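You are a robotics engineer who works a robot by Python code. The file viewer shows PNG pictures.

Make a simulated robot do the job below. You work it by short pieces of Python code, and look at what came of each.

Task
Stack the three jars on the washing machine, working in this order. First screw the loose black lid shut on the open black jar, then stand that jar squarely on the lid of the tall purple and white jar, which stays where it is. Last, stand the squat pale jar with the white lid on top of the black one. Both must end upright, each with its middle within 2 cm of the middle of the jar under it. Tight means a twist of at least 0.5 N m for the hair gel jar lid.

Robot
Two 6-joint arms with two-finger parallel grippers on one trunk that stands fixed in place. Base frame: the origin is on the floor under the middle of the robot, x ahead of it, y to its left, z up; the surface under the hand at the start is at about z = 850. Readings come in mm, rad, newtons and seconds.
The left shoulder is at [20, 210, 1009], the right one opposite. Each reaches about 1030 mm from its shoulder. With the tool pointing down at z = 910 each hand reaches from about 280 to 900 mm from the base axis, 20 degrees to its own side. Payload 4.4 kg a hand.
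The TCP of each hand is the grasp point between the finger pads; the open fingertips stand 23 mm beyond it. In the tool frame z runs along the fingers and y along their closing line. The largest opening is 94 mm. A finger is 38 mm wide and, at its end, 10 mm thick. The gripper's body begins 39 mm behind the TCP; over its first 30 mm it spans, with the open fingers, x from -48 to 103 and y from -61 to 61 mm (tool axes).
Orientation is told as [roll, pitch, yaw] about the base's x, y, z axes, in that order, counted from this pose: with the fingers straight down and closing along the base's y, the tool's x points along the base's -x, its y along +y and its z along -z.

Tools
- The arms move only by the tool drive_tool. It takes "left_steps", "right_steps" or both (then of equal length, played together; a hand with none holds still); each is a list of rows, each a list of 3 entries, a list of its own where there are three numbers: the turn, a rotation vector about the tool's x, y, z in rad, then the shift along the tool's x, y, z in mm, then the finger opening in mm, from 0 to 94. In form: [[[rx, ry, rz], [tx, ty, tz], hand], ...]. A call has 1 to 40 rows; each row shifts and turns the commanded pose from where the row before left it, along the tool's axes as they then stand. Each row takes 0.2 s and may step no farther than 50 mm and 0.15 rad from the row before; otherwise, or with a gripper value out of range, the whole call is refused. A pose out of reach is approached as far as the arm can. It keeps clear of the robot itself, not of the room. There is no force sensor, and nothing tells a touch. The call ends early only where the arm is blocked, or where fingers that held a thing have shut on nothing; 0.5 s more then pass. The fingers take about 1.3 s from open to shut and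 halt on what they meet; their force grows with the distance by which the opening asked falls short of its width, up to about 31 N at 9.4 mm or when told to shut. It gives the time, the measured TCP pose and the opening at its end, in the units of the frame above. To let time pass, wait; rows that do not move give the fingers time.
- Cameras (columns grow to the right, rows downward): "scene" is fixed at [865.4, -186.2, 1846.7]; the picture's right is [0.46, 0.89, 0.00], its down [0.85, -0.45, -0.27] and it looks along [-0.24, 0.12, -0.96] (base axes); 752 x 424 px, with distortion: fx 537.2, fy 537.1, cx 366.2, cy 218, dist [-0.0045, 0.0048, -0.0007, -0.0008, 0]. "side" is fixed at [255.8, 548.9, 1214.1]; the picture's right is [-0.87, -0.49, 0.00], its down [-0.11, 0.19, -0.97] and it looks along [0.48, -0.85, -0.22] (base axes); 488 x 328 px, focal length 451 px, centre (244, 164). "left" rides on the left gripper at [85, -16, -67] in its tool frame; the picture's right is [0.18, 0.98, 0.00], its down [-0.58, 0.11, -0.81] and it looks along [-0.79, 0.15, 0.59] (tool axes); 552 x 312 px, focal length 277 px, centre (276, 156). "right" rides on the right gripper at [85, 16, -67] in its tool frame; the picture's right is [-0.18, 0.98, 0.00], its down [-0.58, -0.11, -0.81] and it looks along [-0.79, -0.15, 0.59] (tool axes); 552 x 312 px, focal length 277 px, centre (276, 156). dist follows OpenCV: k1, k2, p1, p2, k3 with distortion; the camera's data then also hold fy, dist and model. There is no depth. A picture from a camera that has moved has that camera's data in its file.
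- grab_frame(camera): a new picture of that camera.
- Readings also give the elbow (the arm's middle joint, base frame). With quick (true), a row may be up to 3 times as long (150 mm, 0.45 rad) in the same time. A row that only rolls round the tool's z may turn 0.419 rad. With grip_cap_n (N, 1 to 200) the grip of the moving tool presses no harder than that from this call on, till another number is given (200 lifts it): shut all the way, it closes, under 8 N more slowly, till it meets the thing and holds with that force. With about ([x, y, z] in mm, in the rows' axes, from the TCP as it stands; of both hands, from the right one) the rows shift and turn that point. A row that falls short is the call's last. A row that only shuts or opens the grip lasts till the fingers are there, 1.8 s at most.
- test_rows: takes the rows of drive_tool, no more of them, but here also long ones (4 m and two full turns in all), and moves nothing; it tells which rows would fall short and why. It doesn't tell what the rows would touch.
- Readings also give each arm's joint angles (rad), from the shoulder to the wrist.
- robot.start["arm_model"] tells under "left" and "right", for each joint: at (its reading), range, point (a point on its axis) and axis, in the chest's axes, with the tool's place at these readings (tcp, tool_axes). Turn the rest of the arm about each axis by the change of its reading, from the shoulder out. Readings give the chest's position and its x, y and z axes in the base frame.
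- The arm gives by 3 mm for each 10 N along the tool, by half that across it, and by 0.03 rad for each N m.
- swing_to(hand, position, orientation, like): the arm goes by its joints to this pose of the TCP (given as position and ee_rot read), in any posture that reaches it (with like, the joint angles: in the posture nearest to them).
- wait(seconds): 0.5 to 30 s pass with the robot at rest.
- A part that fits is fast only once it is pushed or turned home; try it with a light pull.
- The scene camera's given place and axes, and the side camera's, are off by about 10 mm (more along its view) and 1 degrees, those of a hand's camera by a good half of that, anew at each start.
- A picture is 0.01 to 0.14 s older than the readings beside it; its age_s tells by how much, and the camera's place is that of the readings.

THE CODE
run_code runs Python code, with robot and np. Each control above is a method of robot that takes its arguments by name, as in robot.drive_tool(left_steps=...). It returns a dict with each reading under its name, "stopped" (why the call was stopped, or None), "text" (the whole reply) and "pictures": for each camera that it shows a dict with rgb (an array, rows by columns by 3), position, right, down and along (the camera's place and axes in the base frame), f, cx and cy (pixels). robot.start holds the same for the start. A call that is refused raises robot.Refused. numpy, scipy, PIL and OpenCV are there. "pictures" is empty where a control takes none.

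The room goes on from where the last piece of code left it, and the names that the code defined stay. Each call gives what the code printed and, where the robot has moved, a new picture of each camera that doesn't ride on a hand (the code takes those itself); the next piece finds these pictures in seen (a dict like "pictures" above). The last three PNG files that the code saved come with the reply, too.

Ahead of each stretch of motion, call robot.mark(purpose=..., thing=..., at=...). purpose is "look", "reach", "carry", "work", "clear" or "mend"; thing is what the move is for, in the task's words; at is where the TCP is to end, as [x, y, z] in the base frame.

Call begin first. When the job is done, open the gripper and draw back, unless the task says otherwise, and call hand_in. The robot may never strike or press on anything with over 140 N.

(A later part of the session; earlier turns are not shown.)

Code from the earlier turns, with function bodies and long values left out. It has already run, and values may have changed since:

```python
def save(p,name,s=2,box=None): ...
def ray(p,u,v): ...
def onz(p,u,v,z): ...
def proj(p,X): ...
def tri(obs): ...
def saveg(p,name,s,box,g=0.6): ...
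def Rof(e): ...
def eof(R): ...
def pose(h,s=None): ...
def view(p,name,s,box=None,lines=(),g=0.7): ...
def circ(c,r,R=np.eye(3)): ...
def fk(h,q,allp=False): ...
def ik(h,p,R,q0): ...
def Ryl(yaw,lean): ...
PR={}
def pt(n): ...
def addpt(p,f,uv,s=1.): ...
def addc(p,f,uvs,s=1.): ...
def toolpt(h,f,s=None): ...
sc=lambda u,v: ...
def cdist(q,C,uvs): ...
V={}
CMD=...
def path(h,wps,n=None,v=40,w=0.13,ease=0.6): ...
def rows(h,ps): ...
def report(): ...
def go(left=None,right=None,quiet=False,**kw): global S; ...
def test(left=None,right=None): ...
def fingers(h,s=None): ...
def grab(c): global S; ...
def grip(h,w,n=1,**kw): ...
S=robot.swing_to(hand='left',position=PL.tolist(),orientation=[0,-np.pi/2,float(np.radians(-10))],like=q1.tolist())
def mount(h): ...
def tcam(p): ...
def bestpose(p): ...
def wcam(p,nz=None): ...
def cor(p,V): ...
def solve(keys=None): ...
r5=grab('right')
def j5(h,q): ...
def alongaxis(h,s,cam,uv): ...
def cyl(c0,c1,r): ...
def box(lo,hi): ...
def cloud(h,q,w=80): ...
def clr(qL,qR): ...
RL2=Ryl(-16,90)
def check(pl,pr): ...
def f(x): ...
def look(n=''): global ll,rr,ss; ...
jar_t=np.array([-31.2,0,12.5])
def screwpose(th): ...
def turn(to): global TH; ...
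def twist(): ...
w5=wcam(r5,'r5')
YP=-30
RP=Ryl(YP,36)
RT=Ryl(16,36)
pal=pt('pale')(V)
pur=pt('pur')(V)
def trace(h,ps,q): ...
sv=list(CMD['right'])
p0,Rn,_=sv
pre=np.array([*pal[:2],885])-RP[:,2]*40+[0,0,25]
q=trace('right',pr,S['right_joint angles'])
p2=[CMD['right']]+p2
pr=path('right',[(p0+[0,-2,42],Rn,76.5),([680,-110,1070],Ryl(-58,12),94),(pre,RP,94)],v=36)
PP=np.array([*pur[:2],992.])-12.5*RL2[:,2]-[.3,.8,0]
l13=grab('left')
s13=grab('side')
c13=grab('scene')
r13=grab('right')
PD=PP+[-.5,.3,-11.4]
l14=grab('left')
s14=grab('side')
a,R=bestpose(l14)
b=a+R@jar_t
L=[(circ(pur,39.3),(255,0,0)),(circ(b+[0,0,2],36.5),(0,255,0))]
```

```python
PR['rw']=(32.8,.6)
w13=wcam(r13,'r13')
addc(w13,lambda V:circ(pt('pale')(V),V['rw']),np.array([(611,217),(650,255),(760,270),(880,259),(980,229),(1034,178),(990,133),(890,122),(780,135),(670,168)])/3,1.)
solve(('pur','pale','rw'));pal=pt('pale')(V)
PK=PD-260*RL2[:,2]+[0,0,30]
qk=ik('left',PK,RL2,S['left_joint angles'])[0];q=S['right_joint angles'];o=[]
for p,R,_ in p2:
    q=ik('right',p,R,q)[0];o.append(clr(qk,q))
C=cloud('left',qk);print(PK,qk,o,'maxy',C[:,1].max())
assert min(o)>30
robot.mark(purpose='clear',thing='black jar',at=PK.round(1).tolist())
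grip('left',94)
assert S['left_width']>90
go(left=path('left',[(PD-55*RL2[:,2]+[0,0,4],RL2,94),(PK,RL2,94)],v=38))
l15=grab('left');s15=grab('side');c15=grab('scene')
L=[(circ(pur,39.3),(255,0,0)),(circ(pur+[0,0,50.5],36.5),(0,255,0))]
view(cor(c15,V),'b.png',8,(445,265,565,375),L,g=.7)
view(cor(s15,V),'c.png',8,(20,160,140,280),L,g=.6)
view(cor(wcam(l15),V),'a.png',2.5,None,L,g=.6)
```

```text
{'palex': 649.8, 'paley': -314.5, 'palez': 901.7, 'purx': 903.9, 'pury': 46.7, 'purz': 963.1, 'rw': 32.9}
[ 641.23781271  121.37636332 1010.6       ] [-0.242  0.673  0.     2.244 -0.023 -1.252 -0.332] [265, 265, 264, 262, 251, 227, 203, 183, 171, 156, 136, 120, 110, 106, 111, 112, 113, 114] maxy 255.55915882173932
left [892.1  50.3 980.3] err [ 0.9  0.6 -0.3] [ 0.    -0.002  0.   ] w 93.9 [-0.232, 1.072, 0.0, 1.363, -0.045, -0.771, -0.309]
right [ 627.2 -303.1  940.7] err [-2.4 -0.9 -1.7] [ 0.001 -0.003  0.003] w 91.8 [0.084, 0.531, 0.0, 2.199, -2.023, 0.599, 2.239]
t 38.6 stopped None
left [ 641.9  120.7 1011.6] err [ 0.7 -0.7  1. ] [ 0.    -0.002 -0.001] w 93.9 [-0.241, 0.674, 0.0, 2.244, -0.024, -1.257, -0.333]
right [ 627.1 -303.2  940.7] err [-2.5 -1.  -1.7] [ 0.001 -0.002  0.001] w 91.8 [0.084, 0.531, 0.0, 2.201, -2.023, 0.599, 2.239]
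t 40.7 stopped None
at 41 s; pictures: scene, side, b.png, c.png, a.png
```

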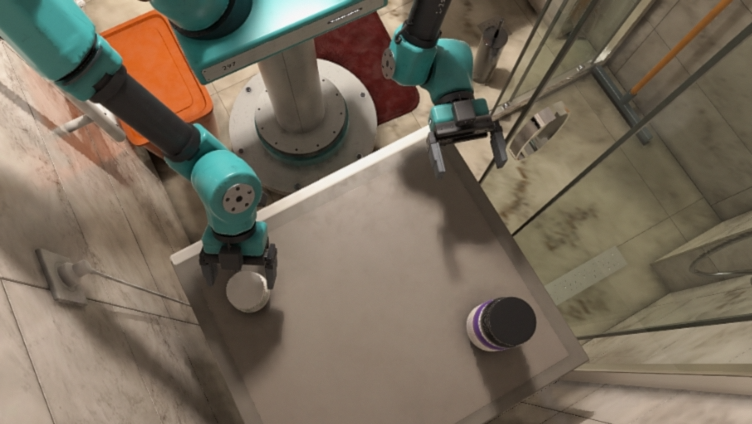

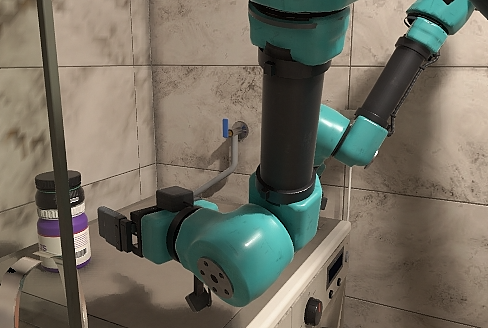

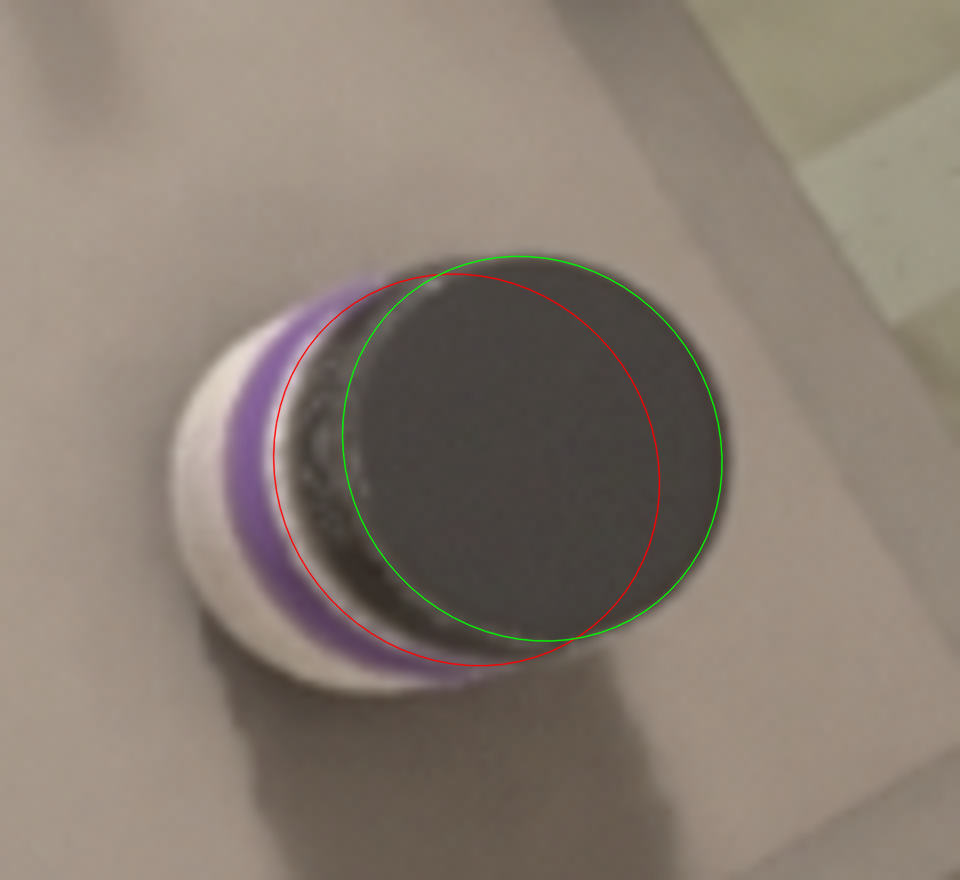

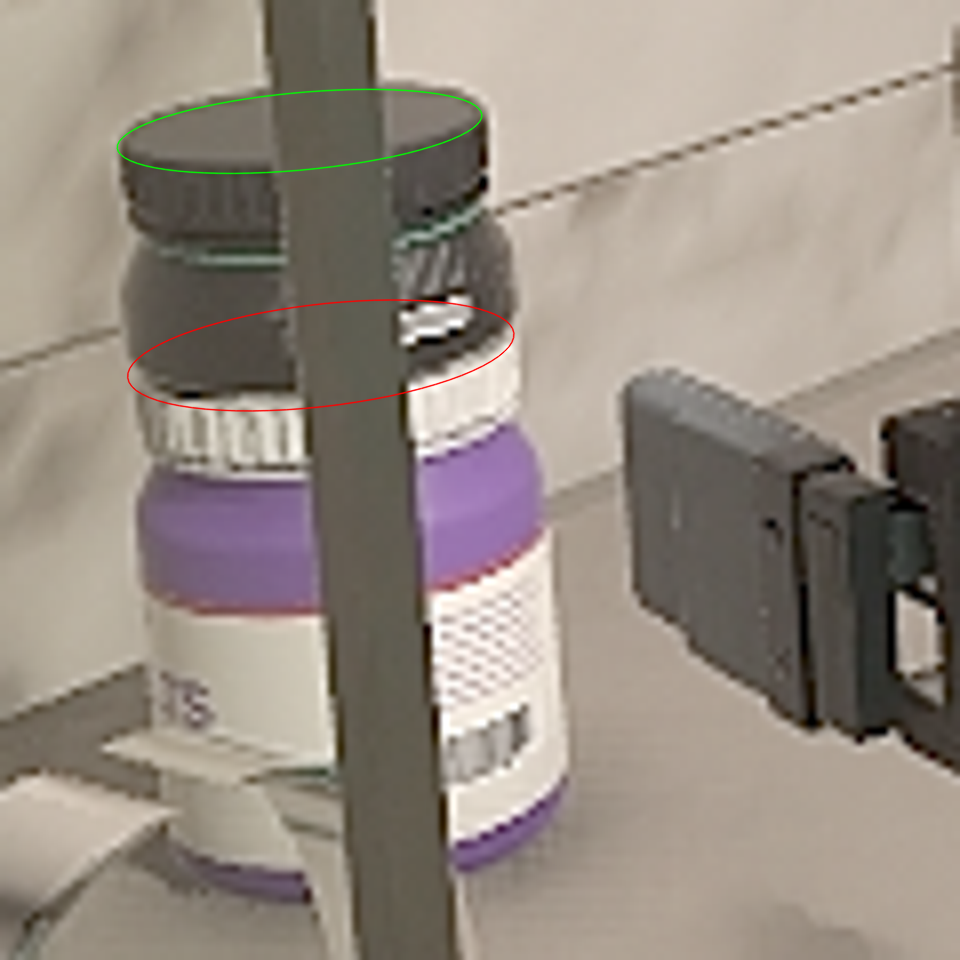

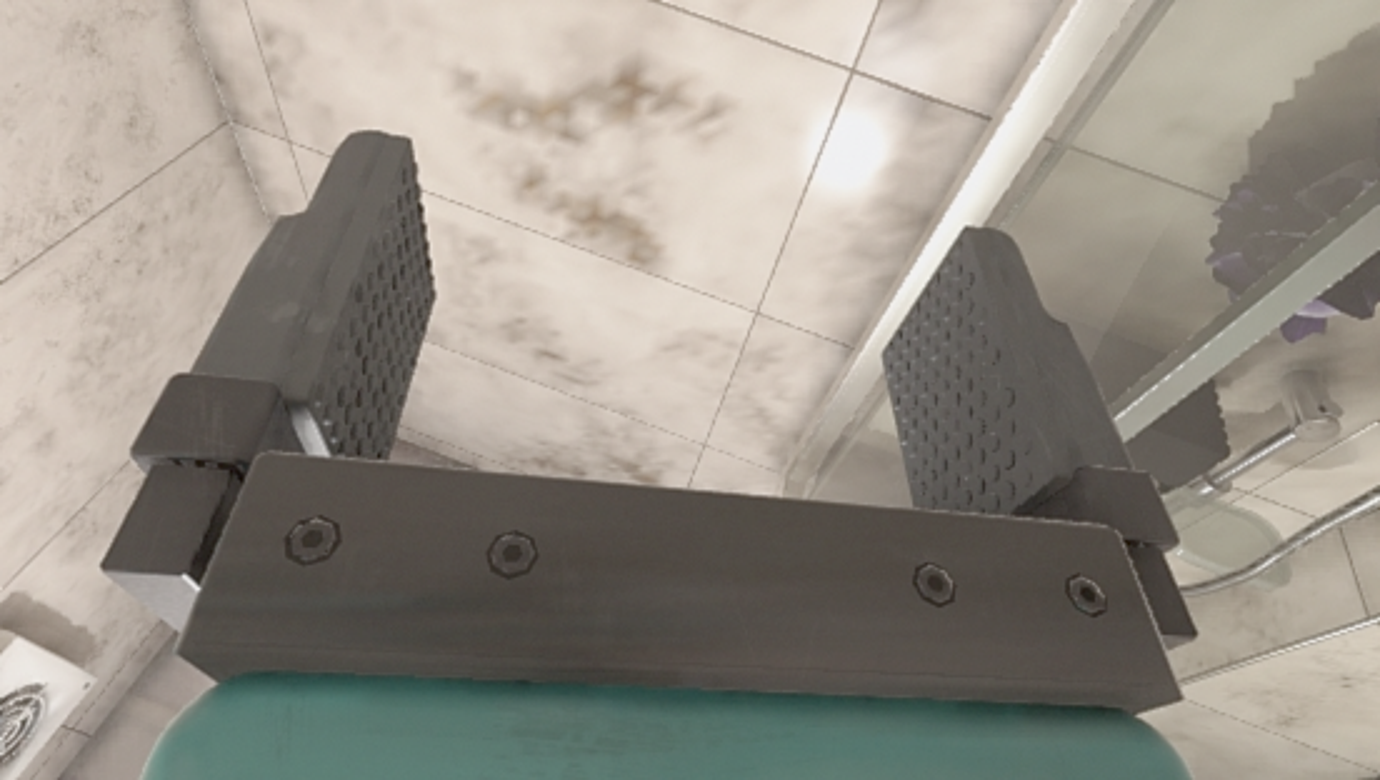

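```python
dv=np.array([np.cos(np.radians(YP)),np.sin(np.radians(YP)),0])
tg=np.array([*pal[:2],885.3])-2*dv+[1.2,.5,0]
robot.mark(purpose='reach',thing='squat pale jar',at=tg.round(1).tolist())
go(right=path('right',[(tg,RP,92)],v=16))
r16=grab('right');c16=grab('scene');a,R=bestpose(r16);print(a,R.T@(pal-a))
L=[(circ(pal,32.9),(255,0,0)),(circ(pal-[0,0,37],36.5),(0,255,0))]
view(cor(wcam(r16),V),'a.png',2.5,None,L,g=1)
```

```text
left [ 642.4  120.6 1011.4] err [ 1.2 -0.8  0.8] [ 0.    -0.002 -0.001] w 93.9 [-0.241, 0.675, 0.0, 2.244, -0.024, -1.257, -0.333]
right [ 648.9 -312.7  885.5] err [-0.4  0.3  0.2] [-0.    -0.002  0.002] w 91.8 [0.15, 0.648, 0.0, 2.135, -2.168, 0.604, 2.34]
t 42.0 stopped None
[ 648.90495913 -312.88002486  886.03843688] [-10.49991733  -0.90083238 -11.69615251]
at 42 s; pictures: scene, side, a.png
```

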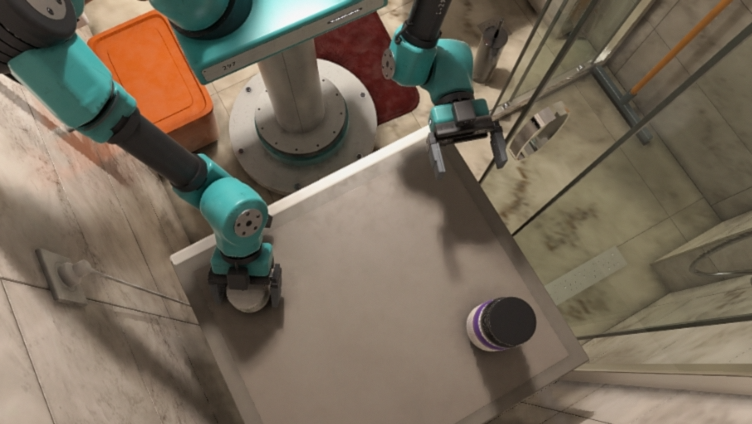

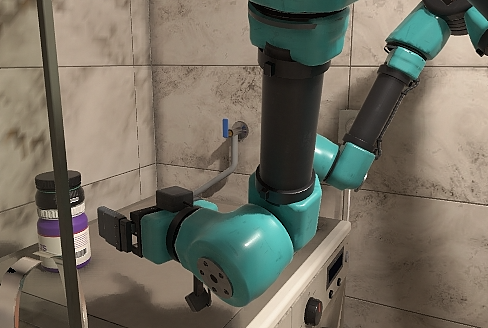

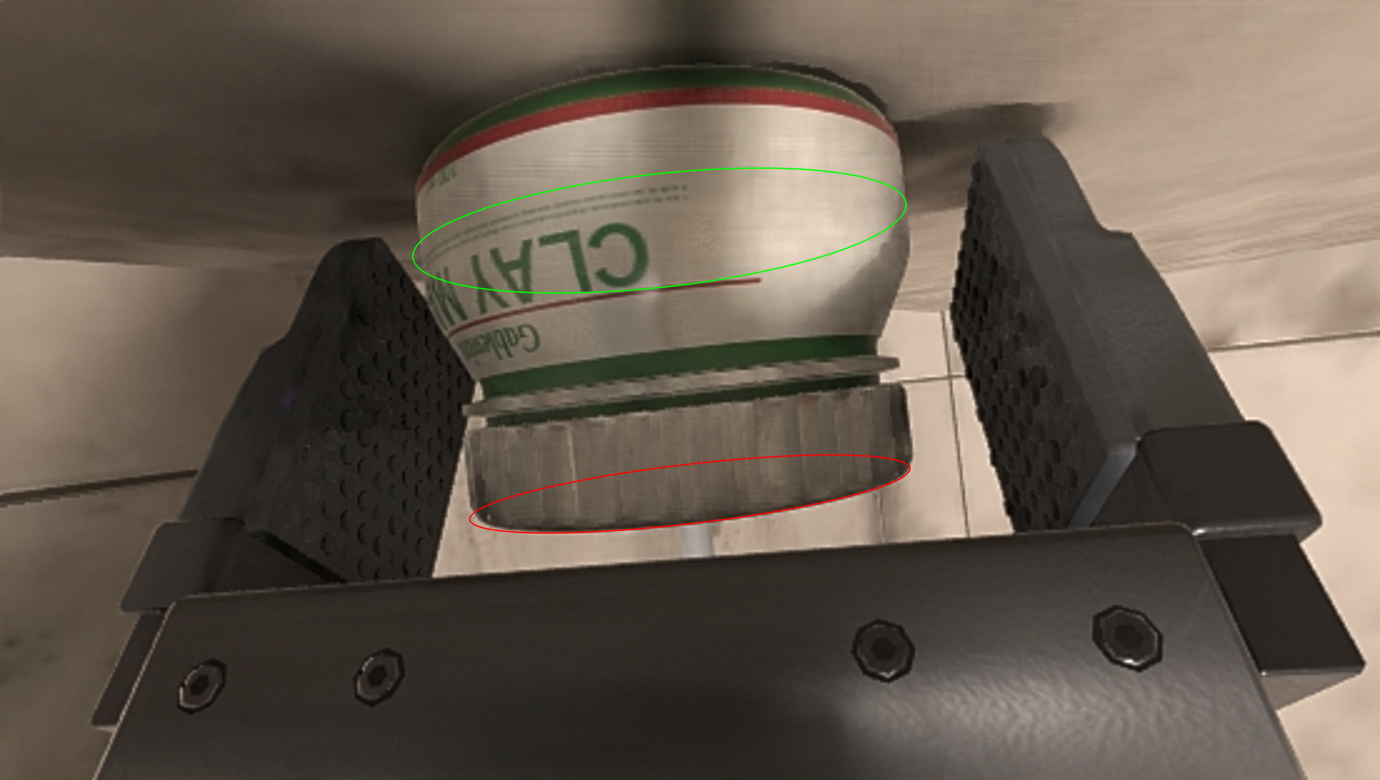

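```python
grip('right',50)
r17=grab('right');assert 68<S['right_width']<76
pale_t=np.array([-10.5,-.3,-11.5])
top=np.array([pur[0]+.3,pur[1]+.6,1014.5])
PT=top+[0,0,51.7]-RT@pale_t;print(PT)
p0=CMD['right'][0]
ps=path('right',[(p0+[4,3,40],RP,50),([790,-130,1063],Ryl(-2,36),50),([884,15,1068],Ryl(14,36),50),(PT+[1,0,11],RT,50)],v=34)
test(right=ps)
robot.mark(purpose='carry',thing='squat pale jar',at=(PT+[1,0,11]).round(1).tolist())
go(right=ps)
r18=grab('right');s18=grab('side');a,R=bestpose(r18);b=a+R@pale_t;print(b,b-top)
L=[(circ(b,32.9),(255,0,0)),(circ(top,36.5),(0,255,0)),(circ(b-[0,0,51.7],31),(0,0,255))]
view(cor(wcam(r18),V),'a.png',2.5,None,L,g=.8)
view(cor(s18,V),'c.png',8,(10,120,140,240),L,g=.7)
view(r17,'b.png',2.5,None,g=.8)
```

```text
left [ 642.3  120.6 1011.3] err [ 1.1 -0.8  0.7] [ 0.001 -0.004  0.   ] w 93.9 [-0.241, 0.675, 0.0, 2.244, -0.024, -1.257, -0.333]
right [ 648.8 -312.6  885.6] err [-0.5  0.4  0.3] [-0.002 -0.001  0.001] w 70.8 [0.15, 0.648, 0.0, 2.135, -2.168, 0.604, 2.339]
t 42.8 stopped None
[ 902.53100229   47.17529075 1050.72455942]
every row is in reach
left [ 642.2  121.6 1011.4] err [1.  0.2 0.8] [ 0.001 -0.003  0.   ] w 93.9 [-0.241, 0.675, 0.0, 2.244, -0.024, -1.257, -0.333]
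right [ 902.8   47.7 1059.7] err [-0.7  0.5 -2. ] [-0.004 -0.003 -0.007] w 70.7 [-0.422, 1.206, 0.0, 0.623, -0.485, 0.853, 0.276]
t 46.7 stopped None
[ 904.52042281   47.12370135 1076.09970745] [ 0.23879796 -0.24148251 61.59970745]
at 47 s; pictures: scene, side, a.png, c.png, b.png
```

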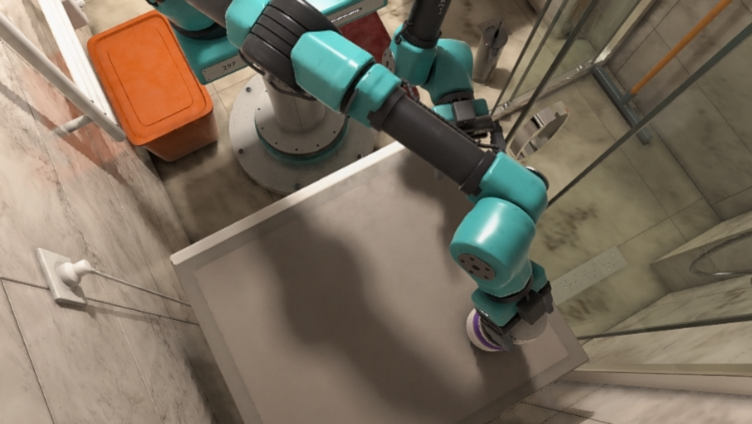

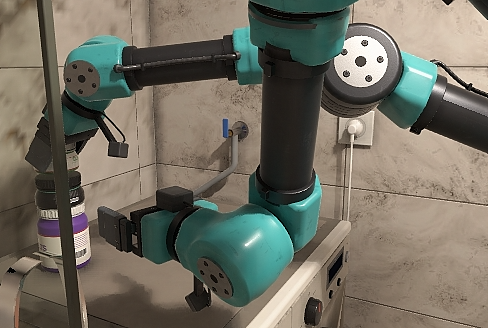

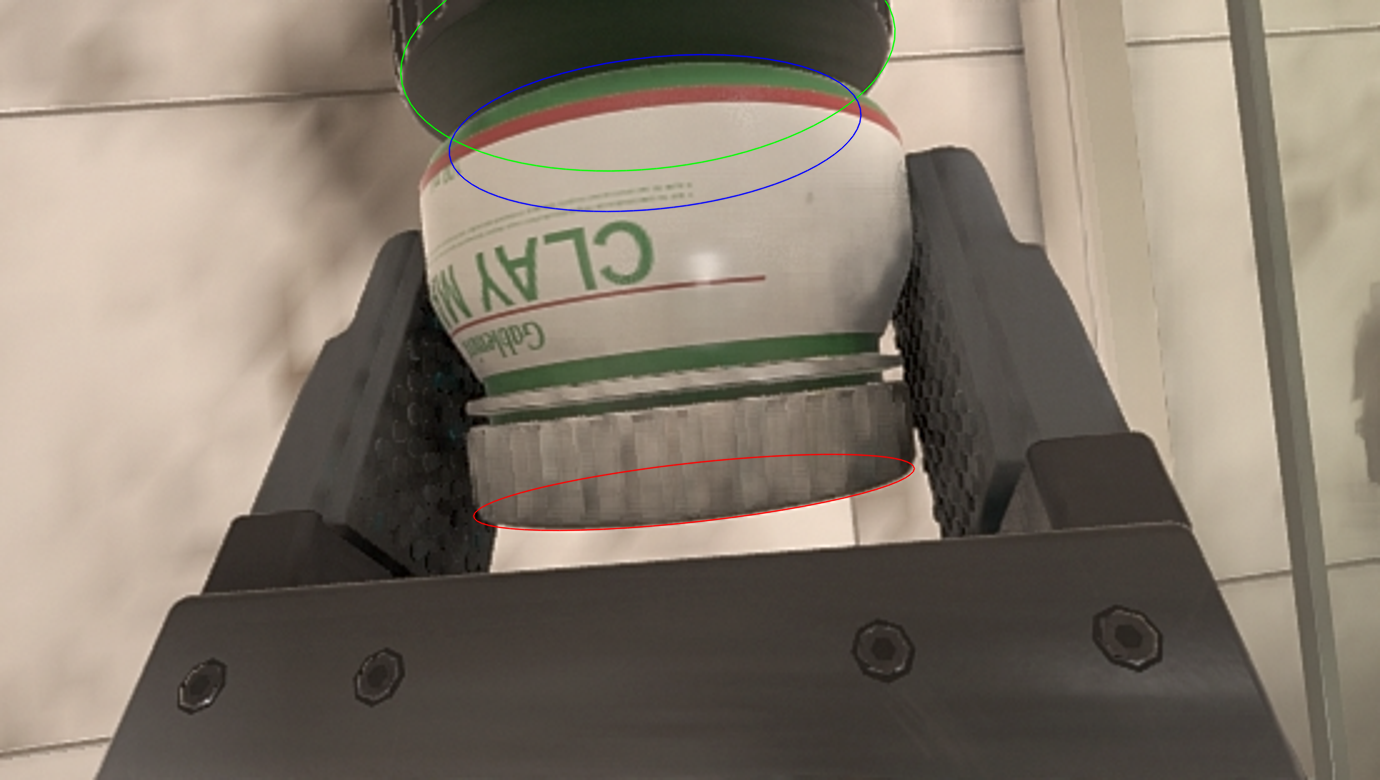

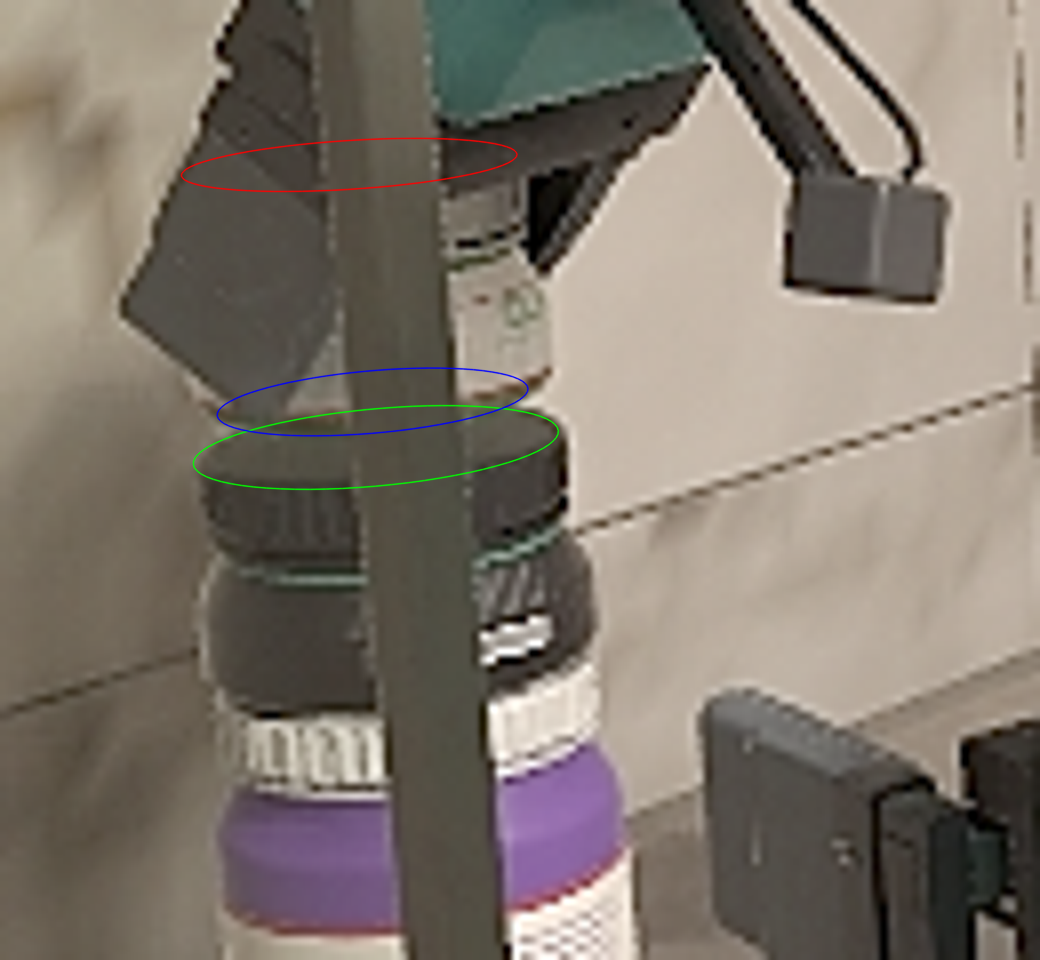

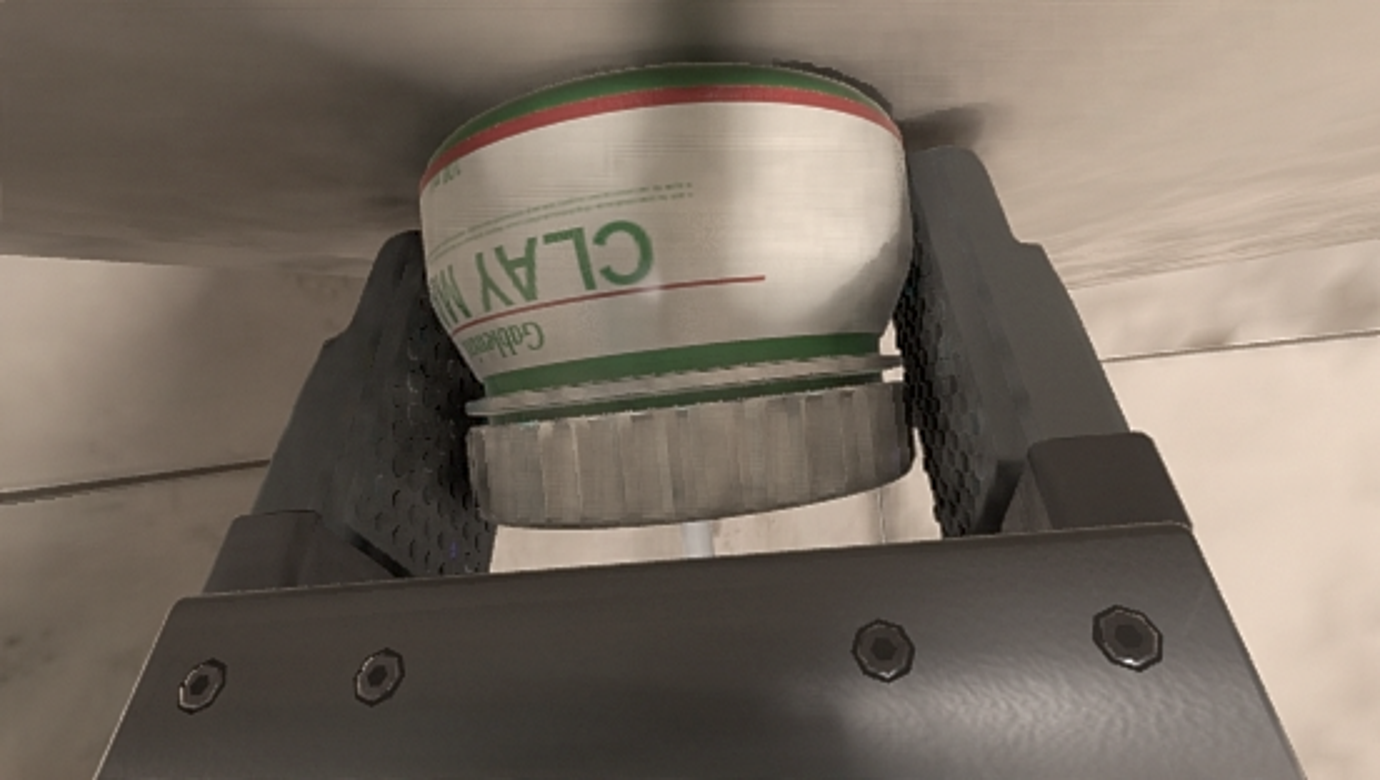

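```python
p0=CMD['right'][0];PE=PT+[.3,-.2,-.8]
robot.mark(purpose='carry',thing='squat pale jar',at=PE.round(1).tolist())
go(right=[[p0+(PE-p0)*t,RT,50] for t in (.35,.66,.87,1)])
r19=grab('right');s19=grab('side');a,R=bestpose(r19);b=a+R@pale_t;print(b,b-top)
view(cor(wcam(r19),V),'a.png',2.5,None,[(circ(top,36.5),(0,255,0))],g=.8)
view(cor(s19,V),'c.png',8,(10,120,140,240),[],g=.7)
```

```text
left [ 641.9  121.6 1011.5] err [0.7 0.2 0.9] [ 0.001 -0.004 -0.002] w 93.9 [-0.241, 0.675, 0.0, 2.244, -0.024, -1.257, -0.333]
right [ 901.5   45.4 1051.7] err [-1.3 -1.6  1.8] [-0.    -0.005 -0.007] w 70.7 [-0.417, 1.201, 0.0, 0.66, -0.496, 0.82, 0.291]
t 47.6 stopped None
[ 903.638397    46.2663841 1067.4605978] [-0.64322785 -1.09879977 52.9605978 ]
at 48 s; pictures: scene, side, a.png, c.png
```

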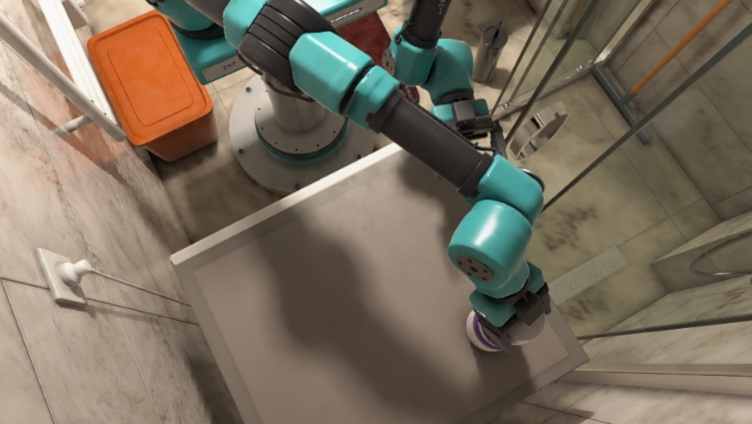

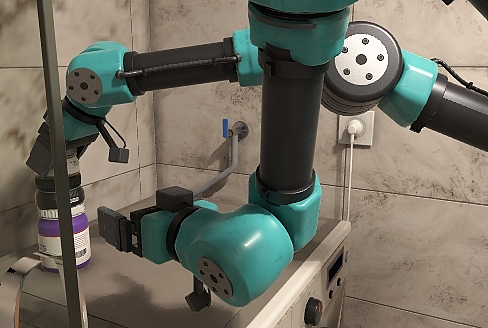

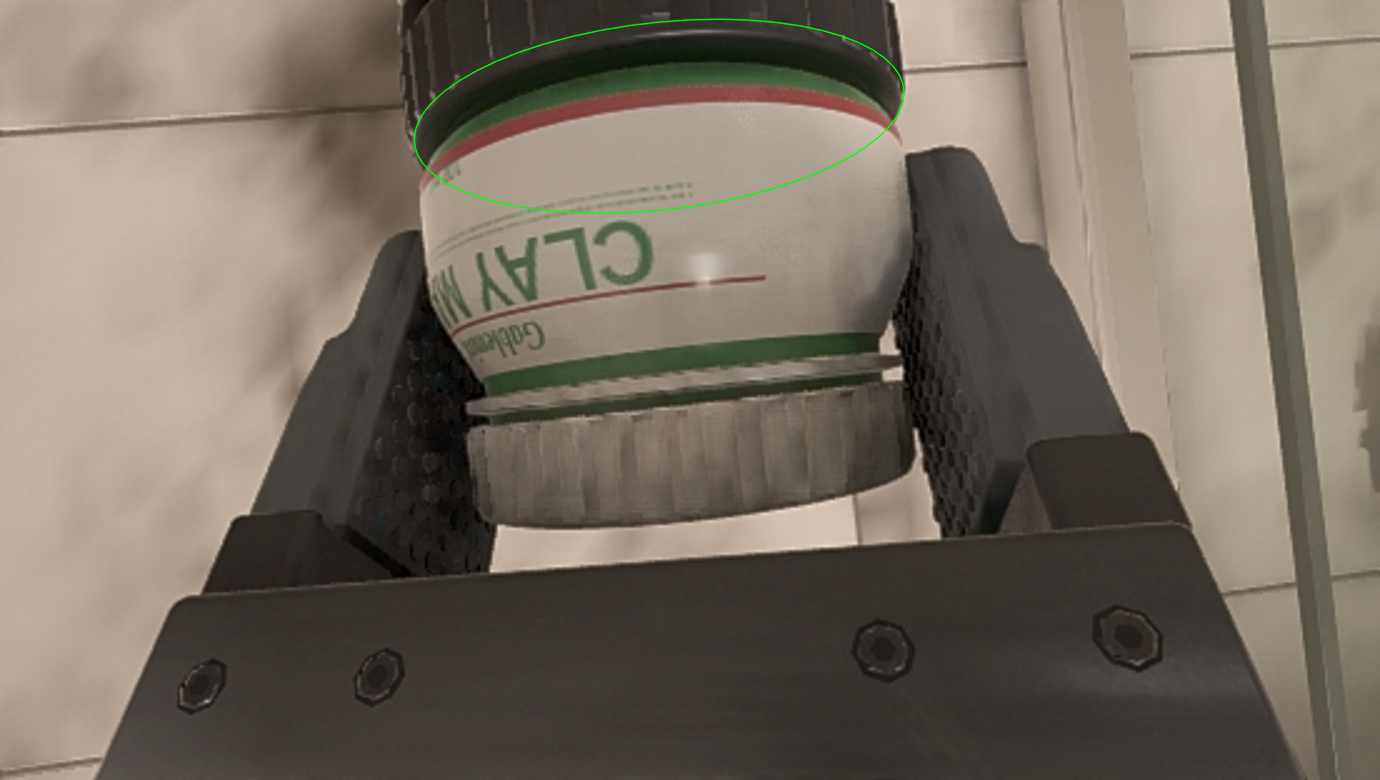

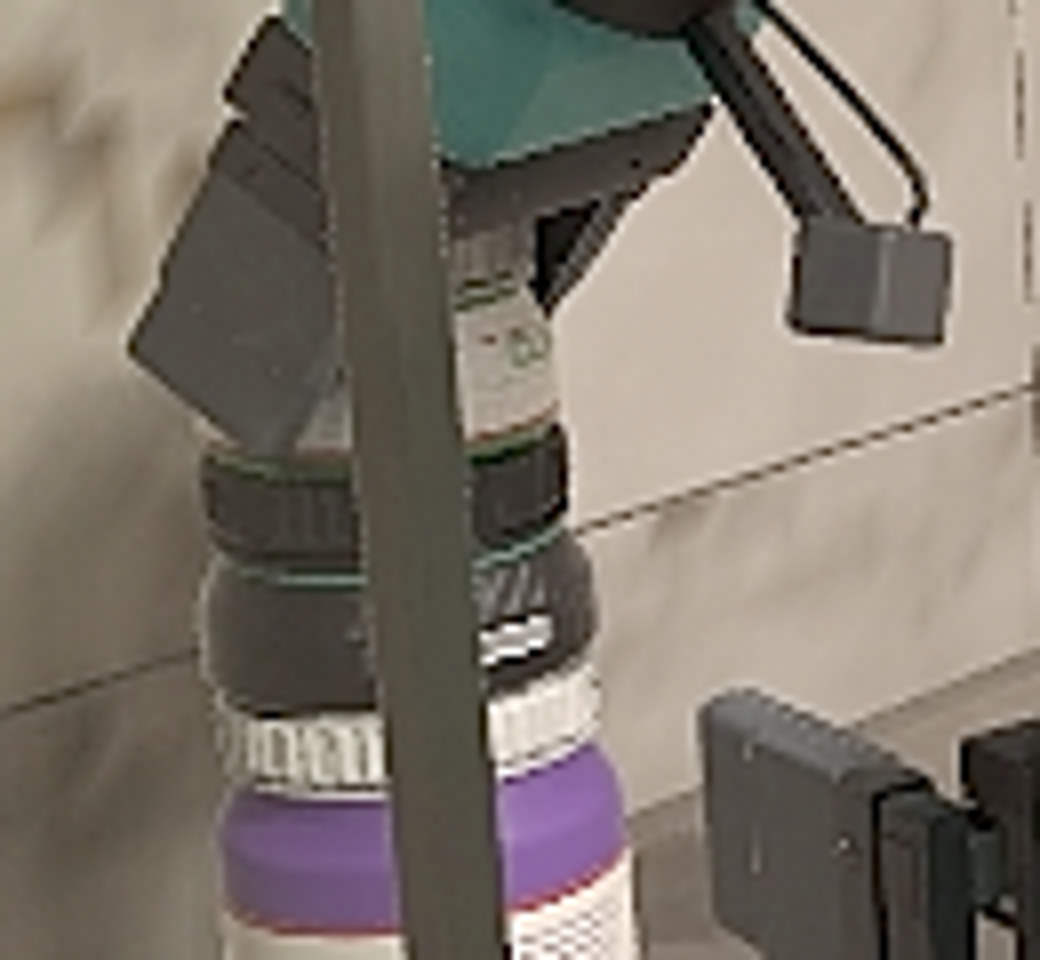

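```python
dv=np.array([np.cos(np.radians(16)),np.sin(np.radians(16)),0])
PZ=PE-125*dv+[0,-15,65]
robot.mark(purpose='clear',thing='squat pale jar',at=PZ.round(1).tolist())
grip('right',94);assert S['right_width']>88
ps=path('right',[(PE-45*dv+[0,0,35],RT,94),(PZ,RT,94)],v=30)
check(None,ps)
go(right=ps)
s20=grab('side');c20=grab('scene');r20=grab('right')
L=[(circ(pur,39.3),(255,0,0)),(circ(pur+[0,0,51.5],36.5),(0,255,0)),(circ(pur+[0,0,103.5],32.9),(0,0,255))]
view(cor(c20,V),'a.png',8,(450,265,570,375),L,g=.8)
view(cor(s20,V),'b.png',7,(5,130,135,280),[],g=.7)
view(cor(wcam(r20),V),'c.png',2,None,L,g=.8)
```

```text
left [ 642.   121.6 1011.5] err [0.8 0.2 0.9] [ 0.001 -0.003 -0.004] w 93.9 [-0.241, 0.675, 0.0, 2.244, -0.024, -1.257, -0.333]
right [ 903.    46.1 1049.4] err [ 0.2 -0.9 -0.5] [ 0.    -0.004  0.001] w 94.0 [-0.414, 1.199, 0.0, 0.667, -0.49, 0.813, 0.281]
t 48.4 stopped None
clear [106, 99, 90, 89, 96, 101] [-0.242  0.673  0.     2.244 -0.023 -1.252 -0.332] [-0.44   0.762  0.     1.406 -0.703  0.579  0.574]
every row is in reach
left [ 642.   121.7 1011.4] err [0.8 0.3 0.8] [ 0.001 -0.005 -0.002] w 93.9 [-0.241, 0.675, 0.0, 2.244, -0.024, -1.257, -0.333]
right [ 783.    -1.4 1113.1] err [ 0.3  1.1 -1.8] [-0.    -0.005  0.001] w 94.0 [-0.44, 0.761, 0.0, 1.421, -0.723, 0.564, 0.593]
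t 50.0 stopped None
at 50 s; pictures: scene, side, a.png, b.png, c.png
```

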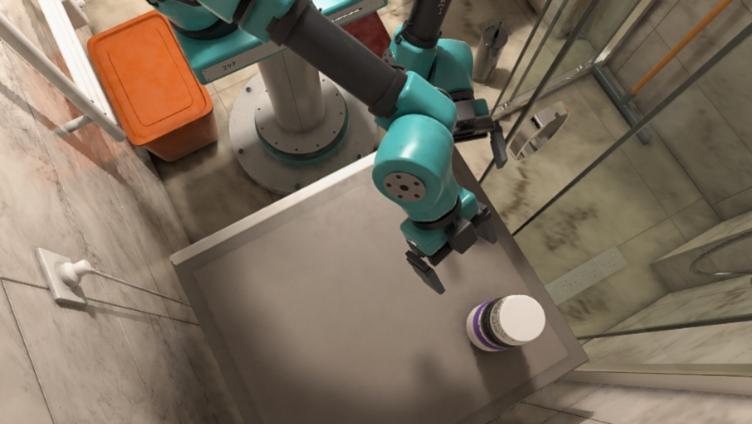

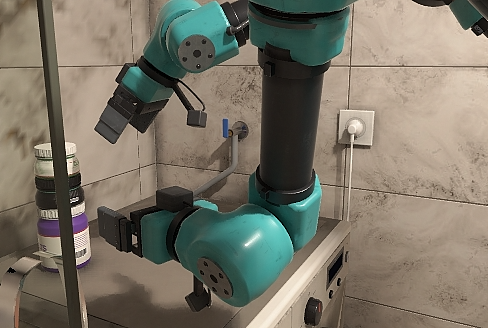

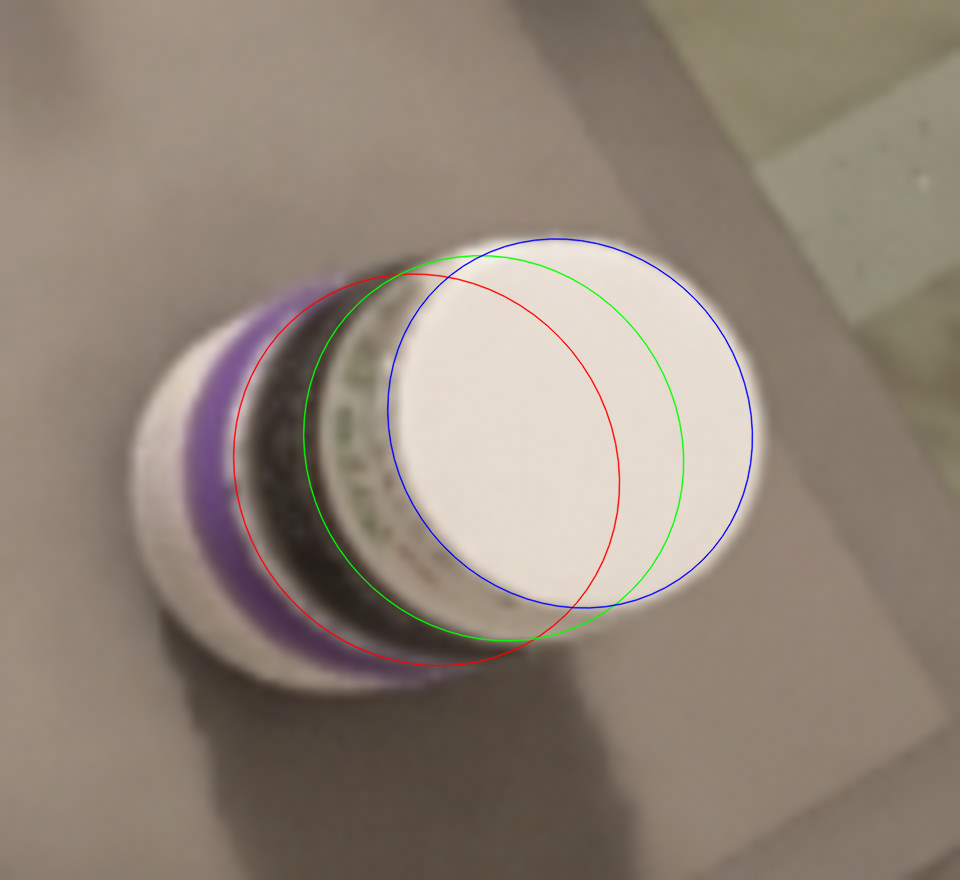

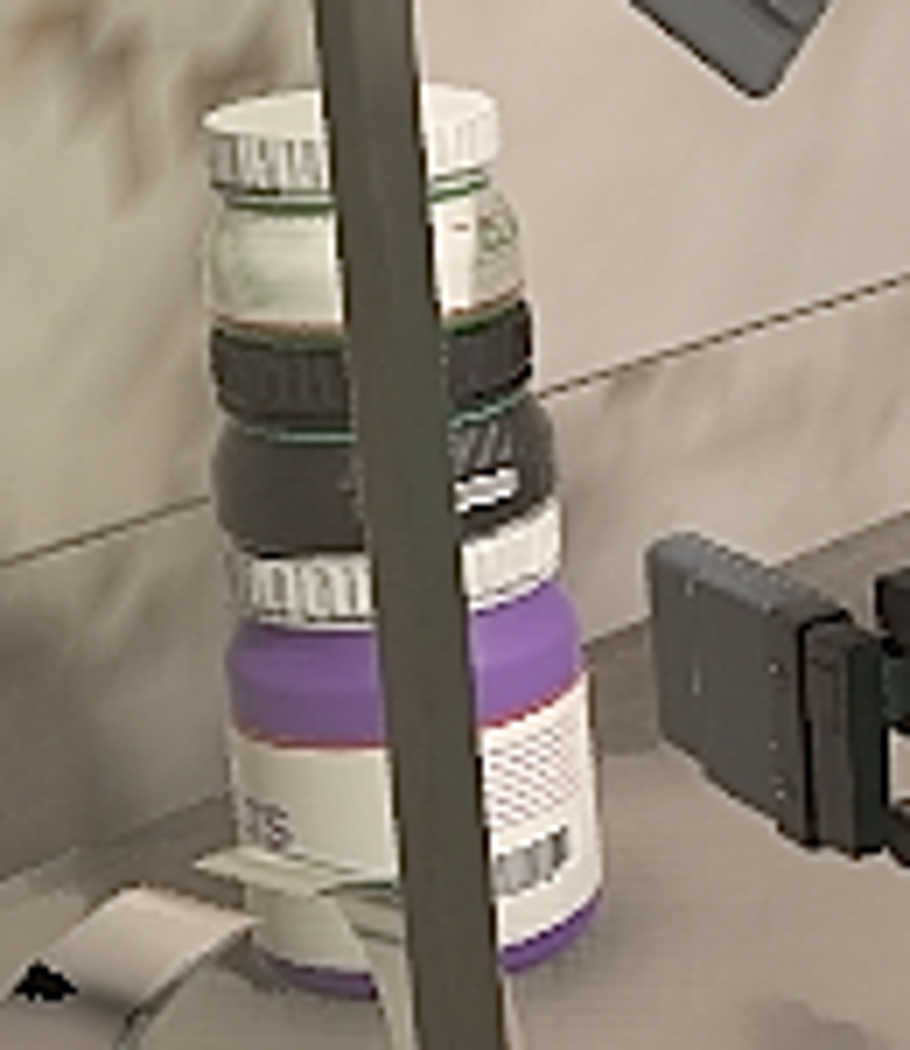

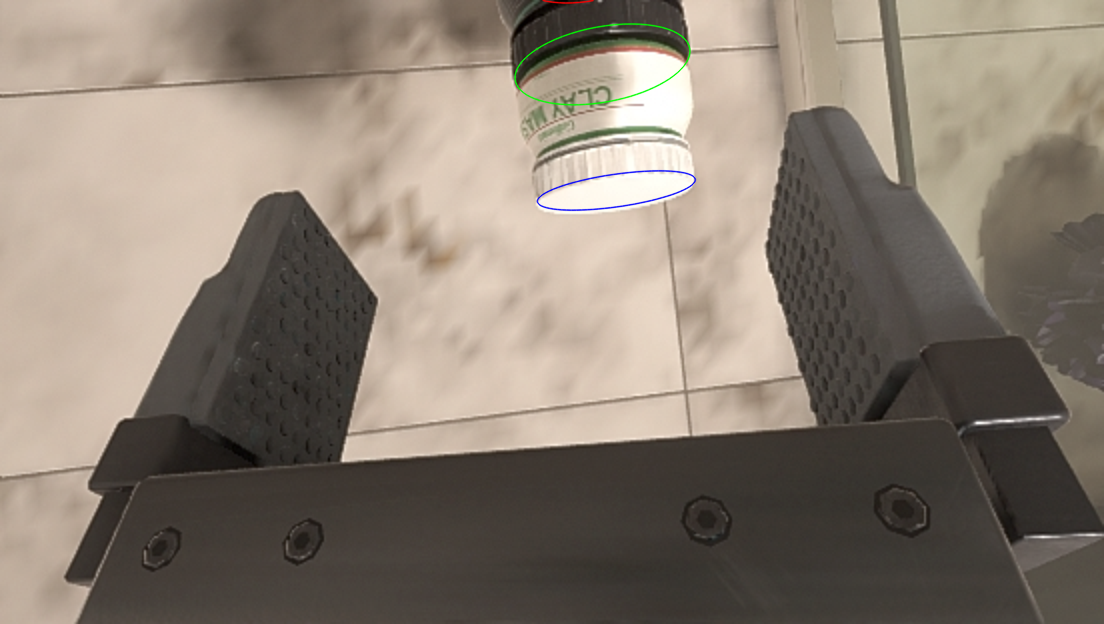

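Request:
hand_in()

```text
Handed in.
```

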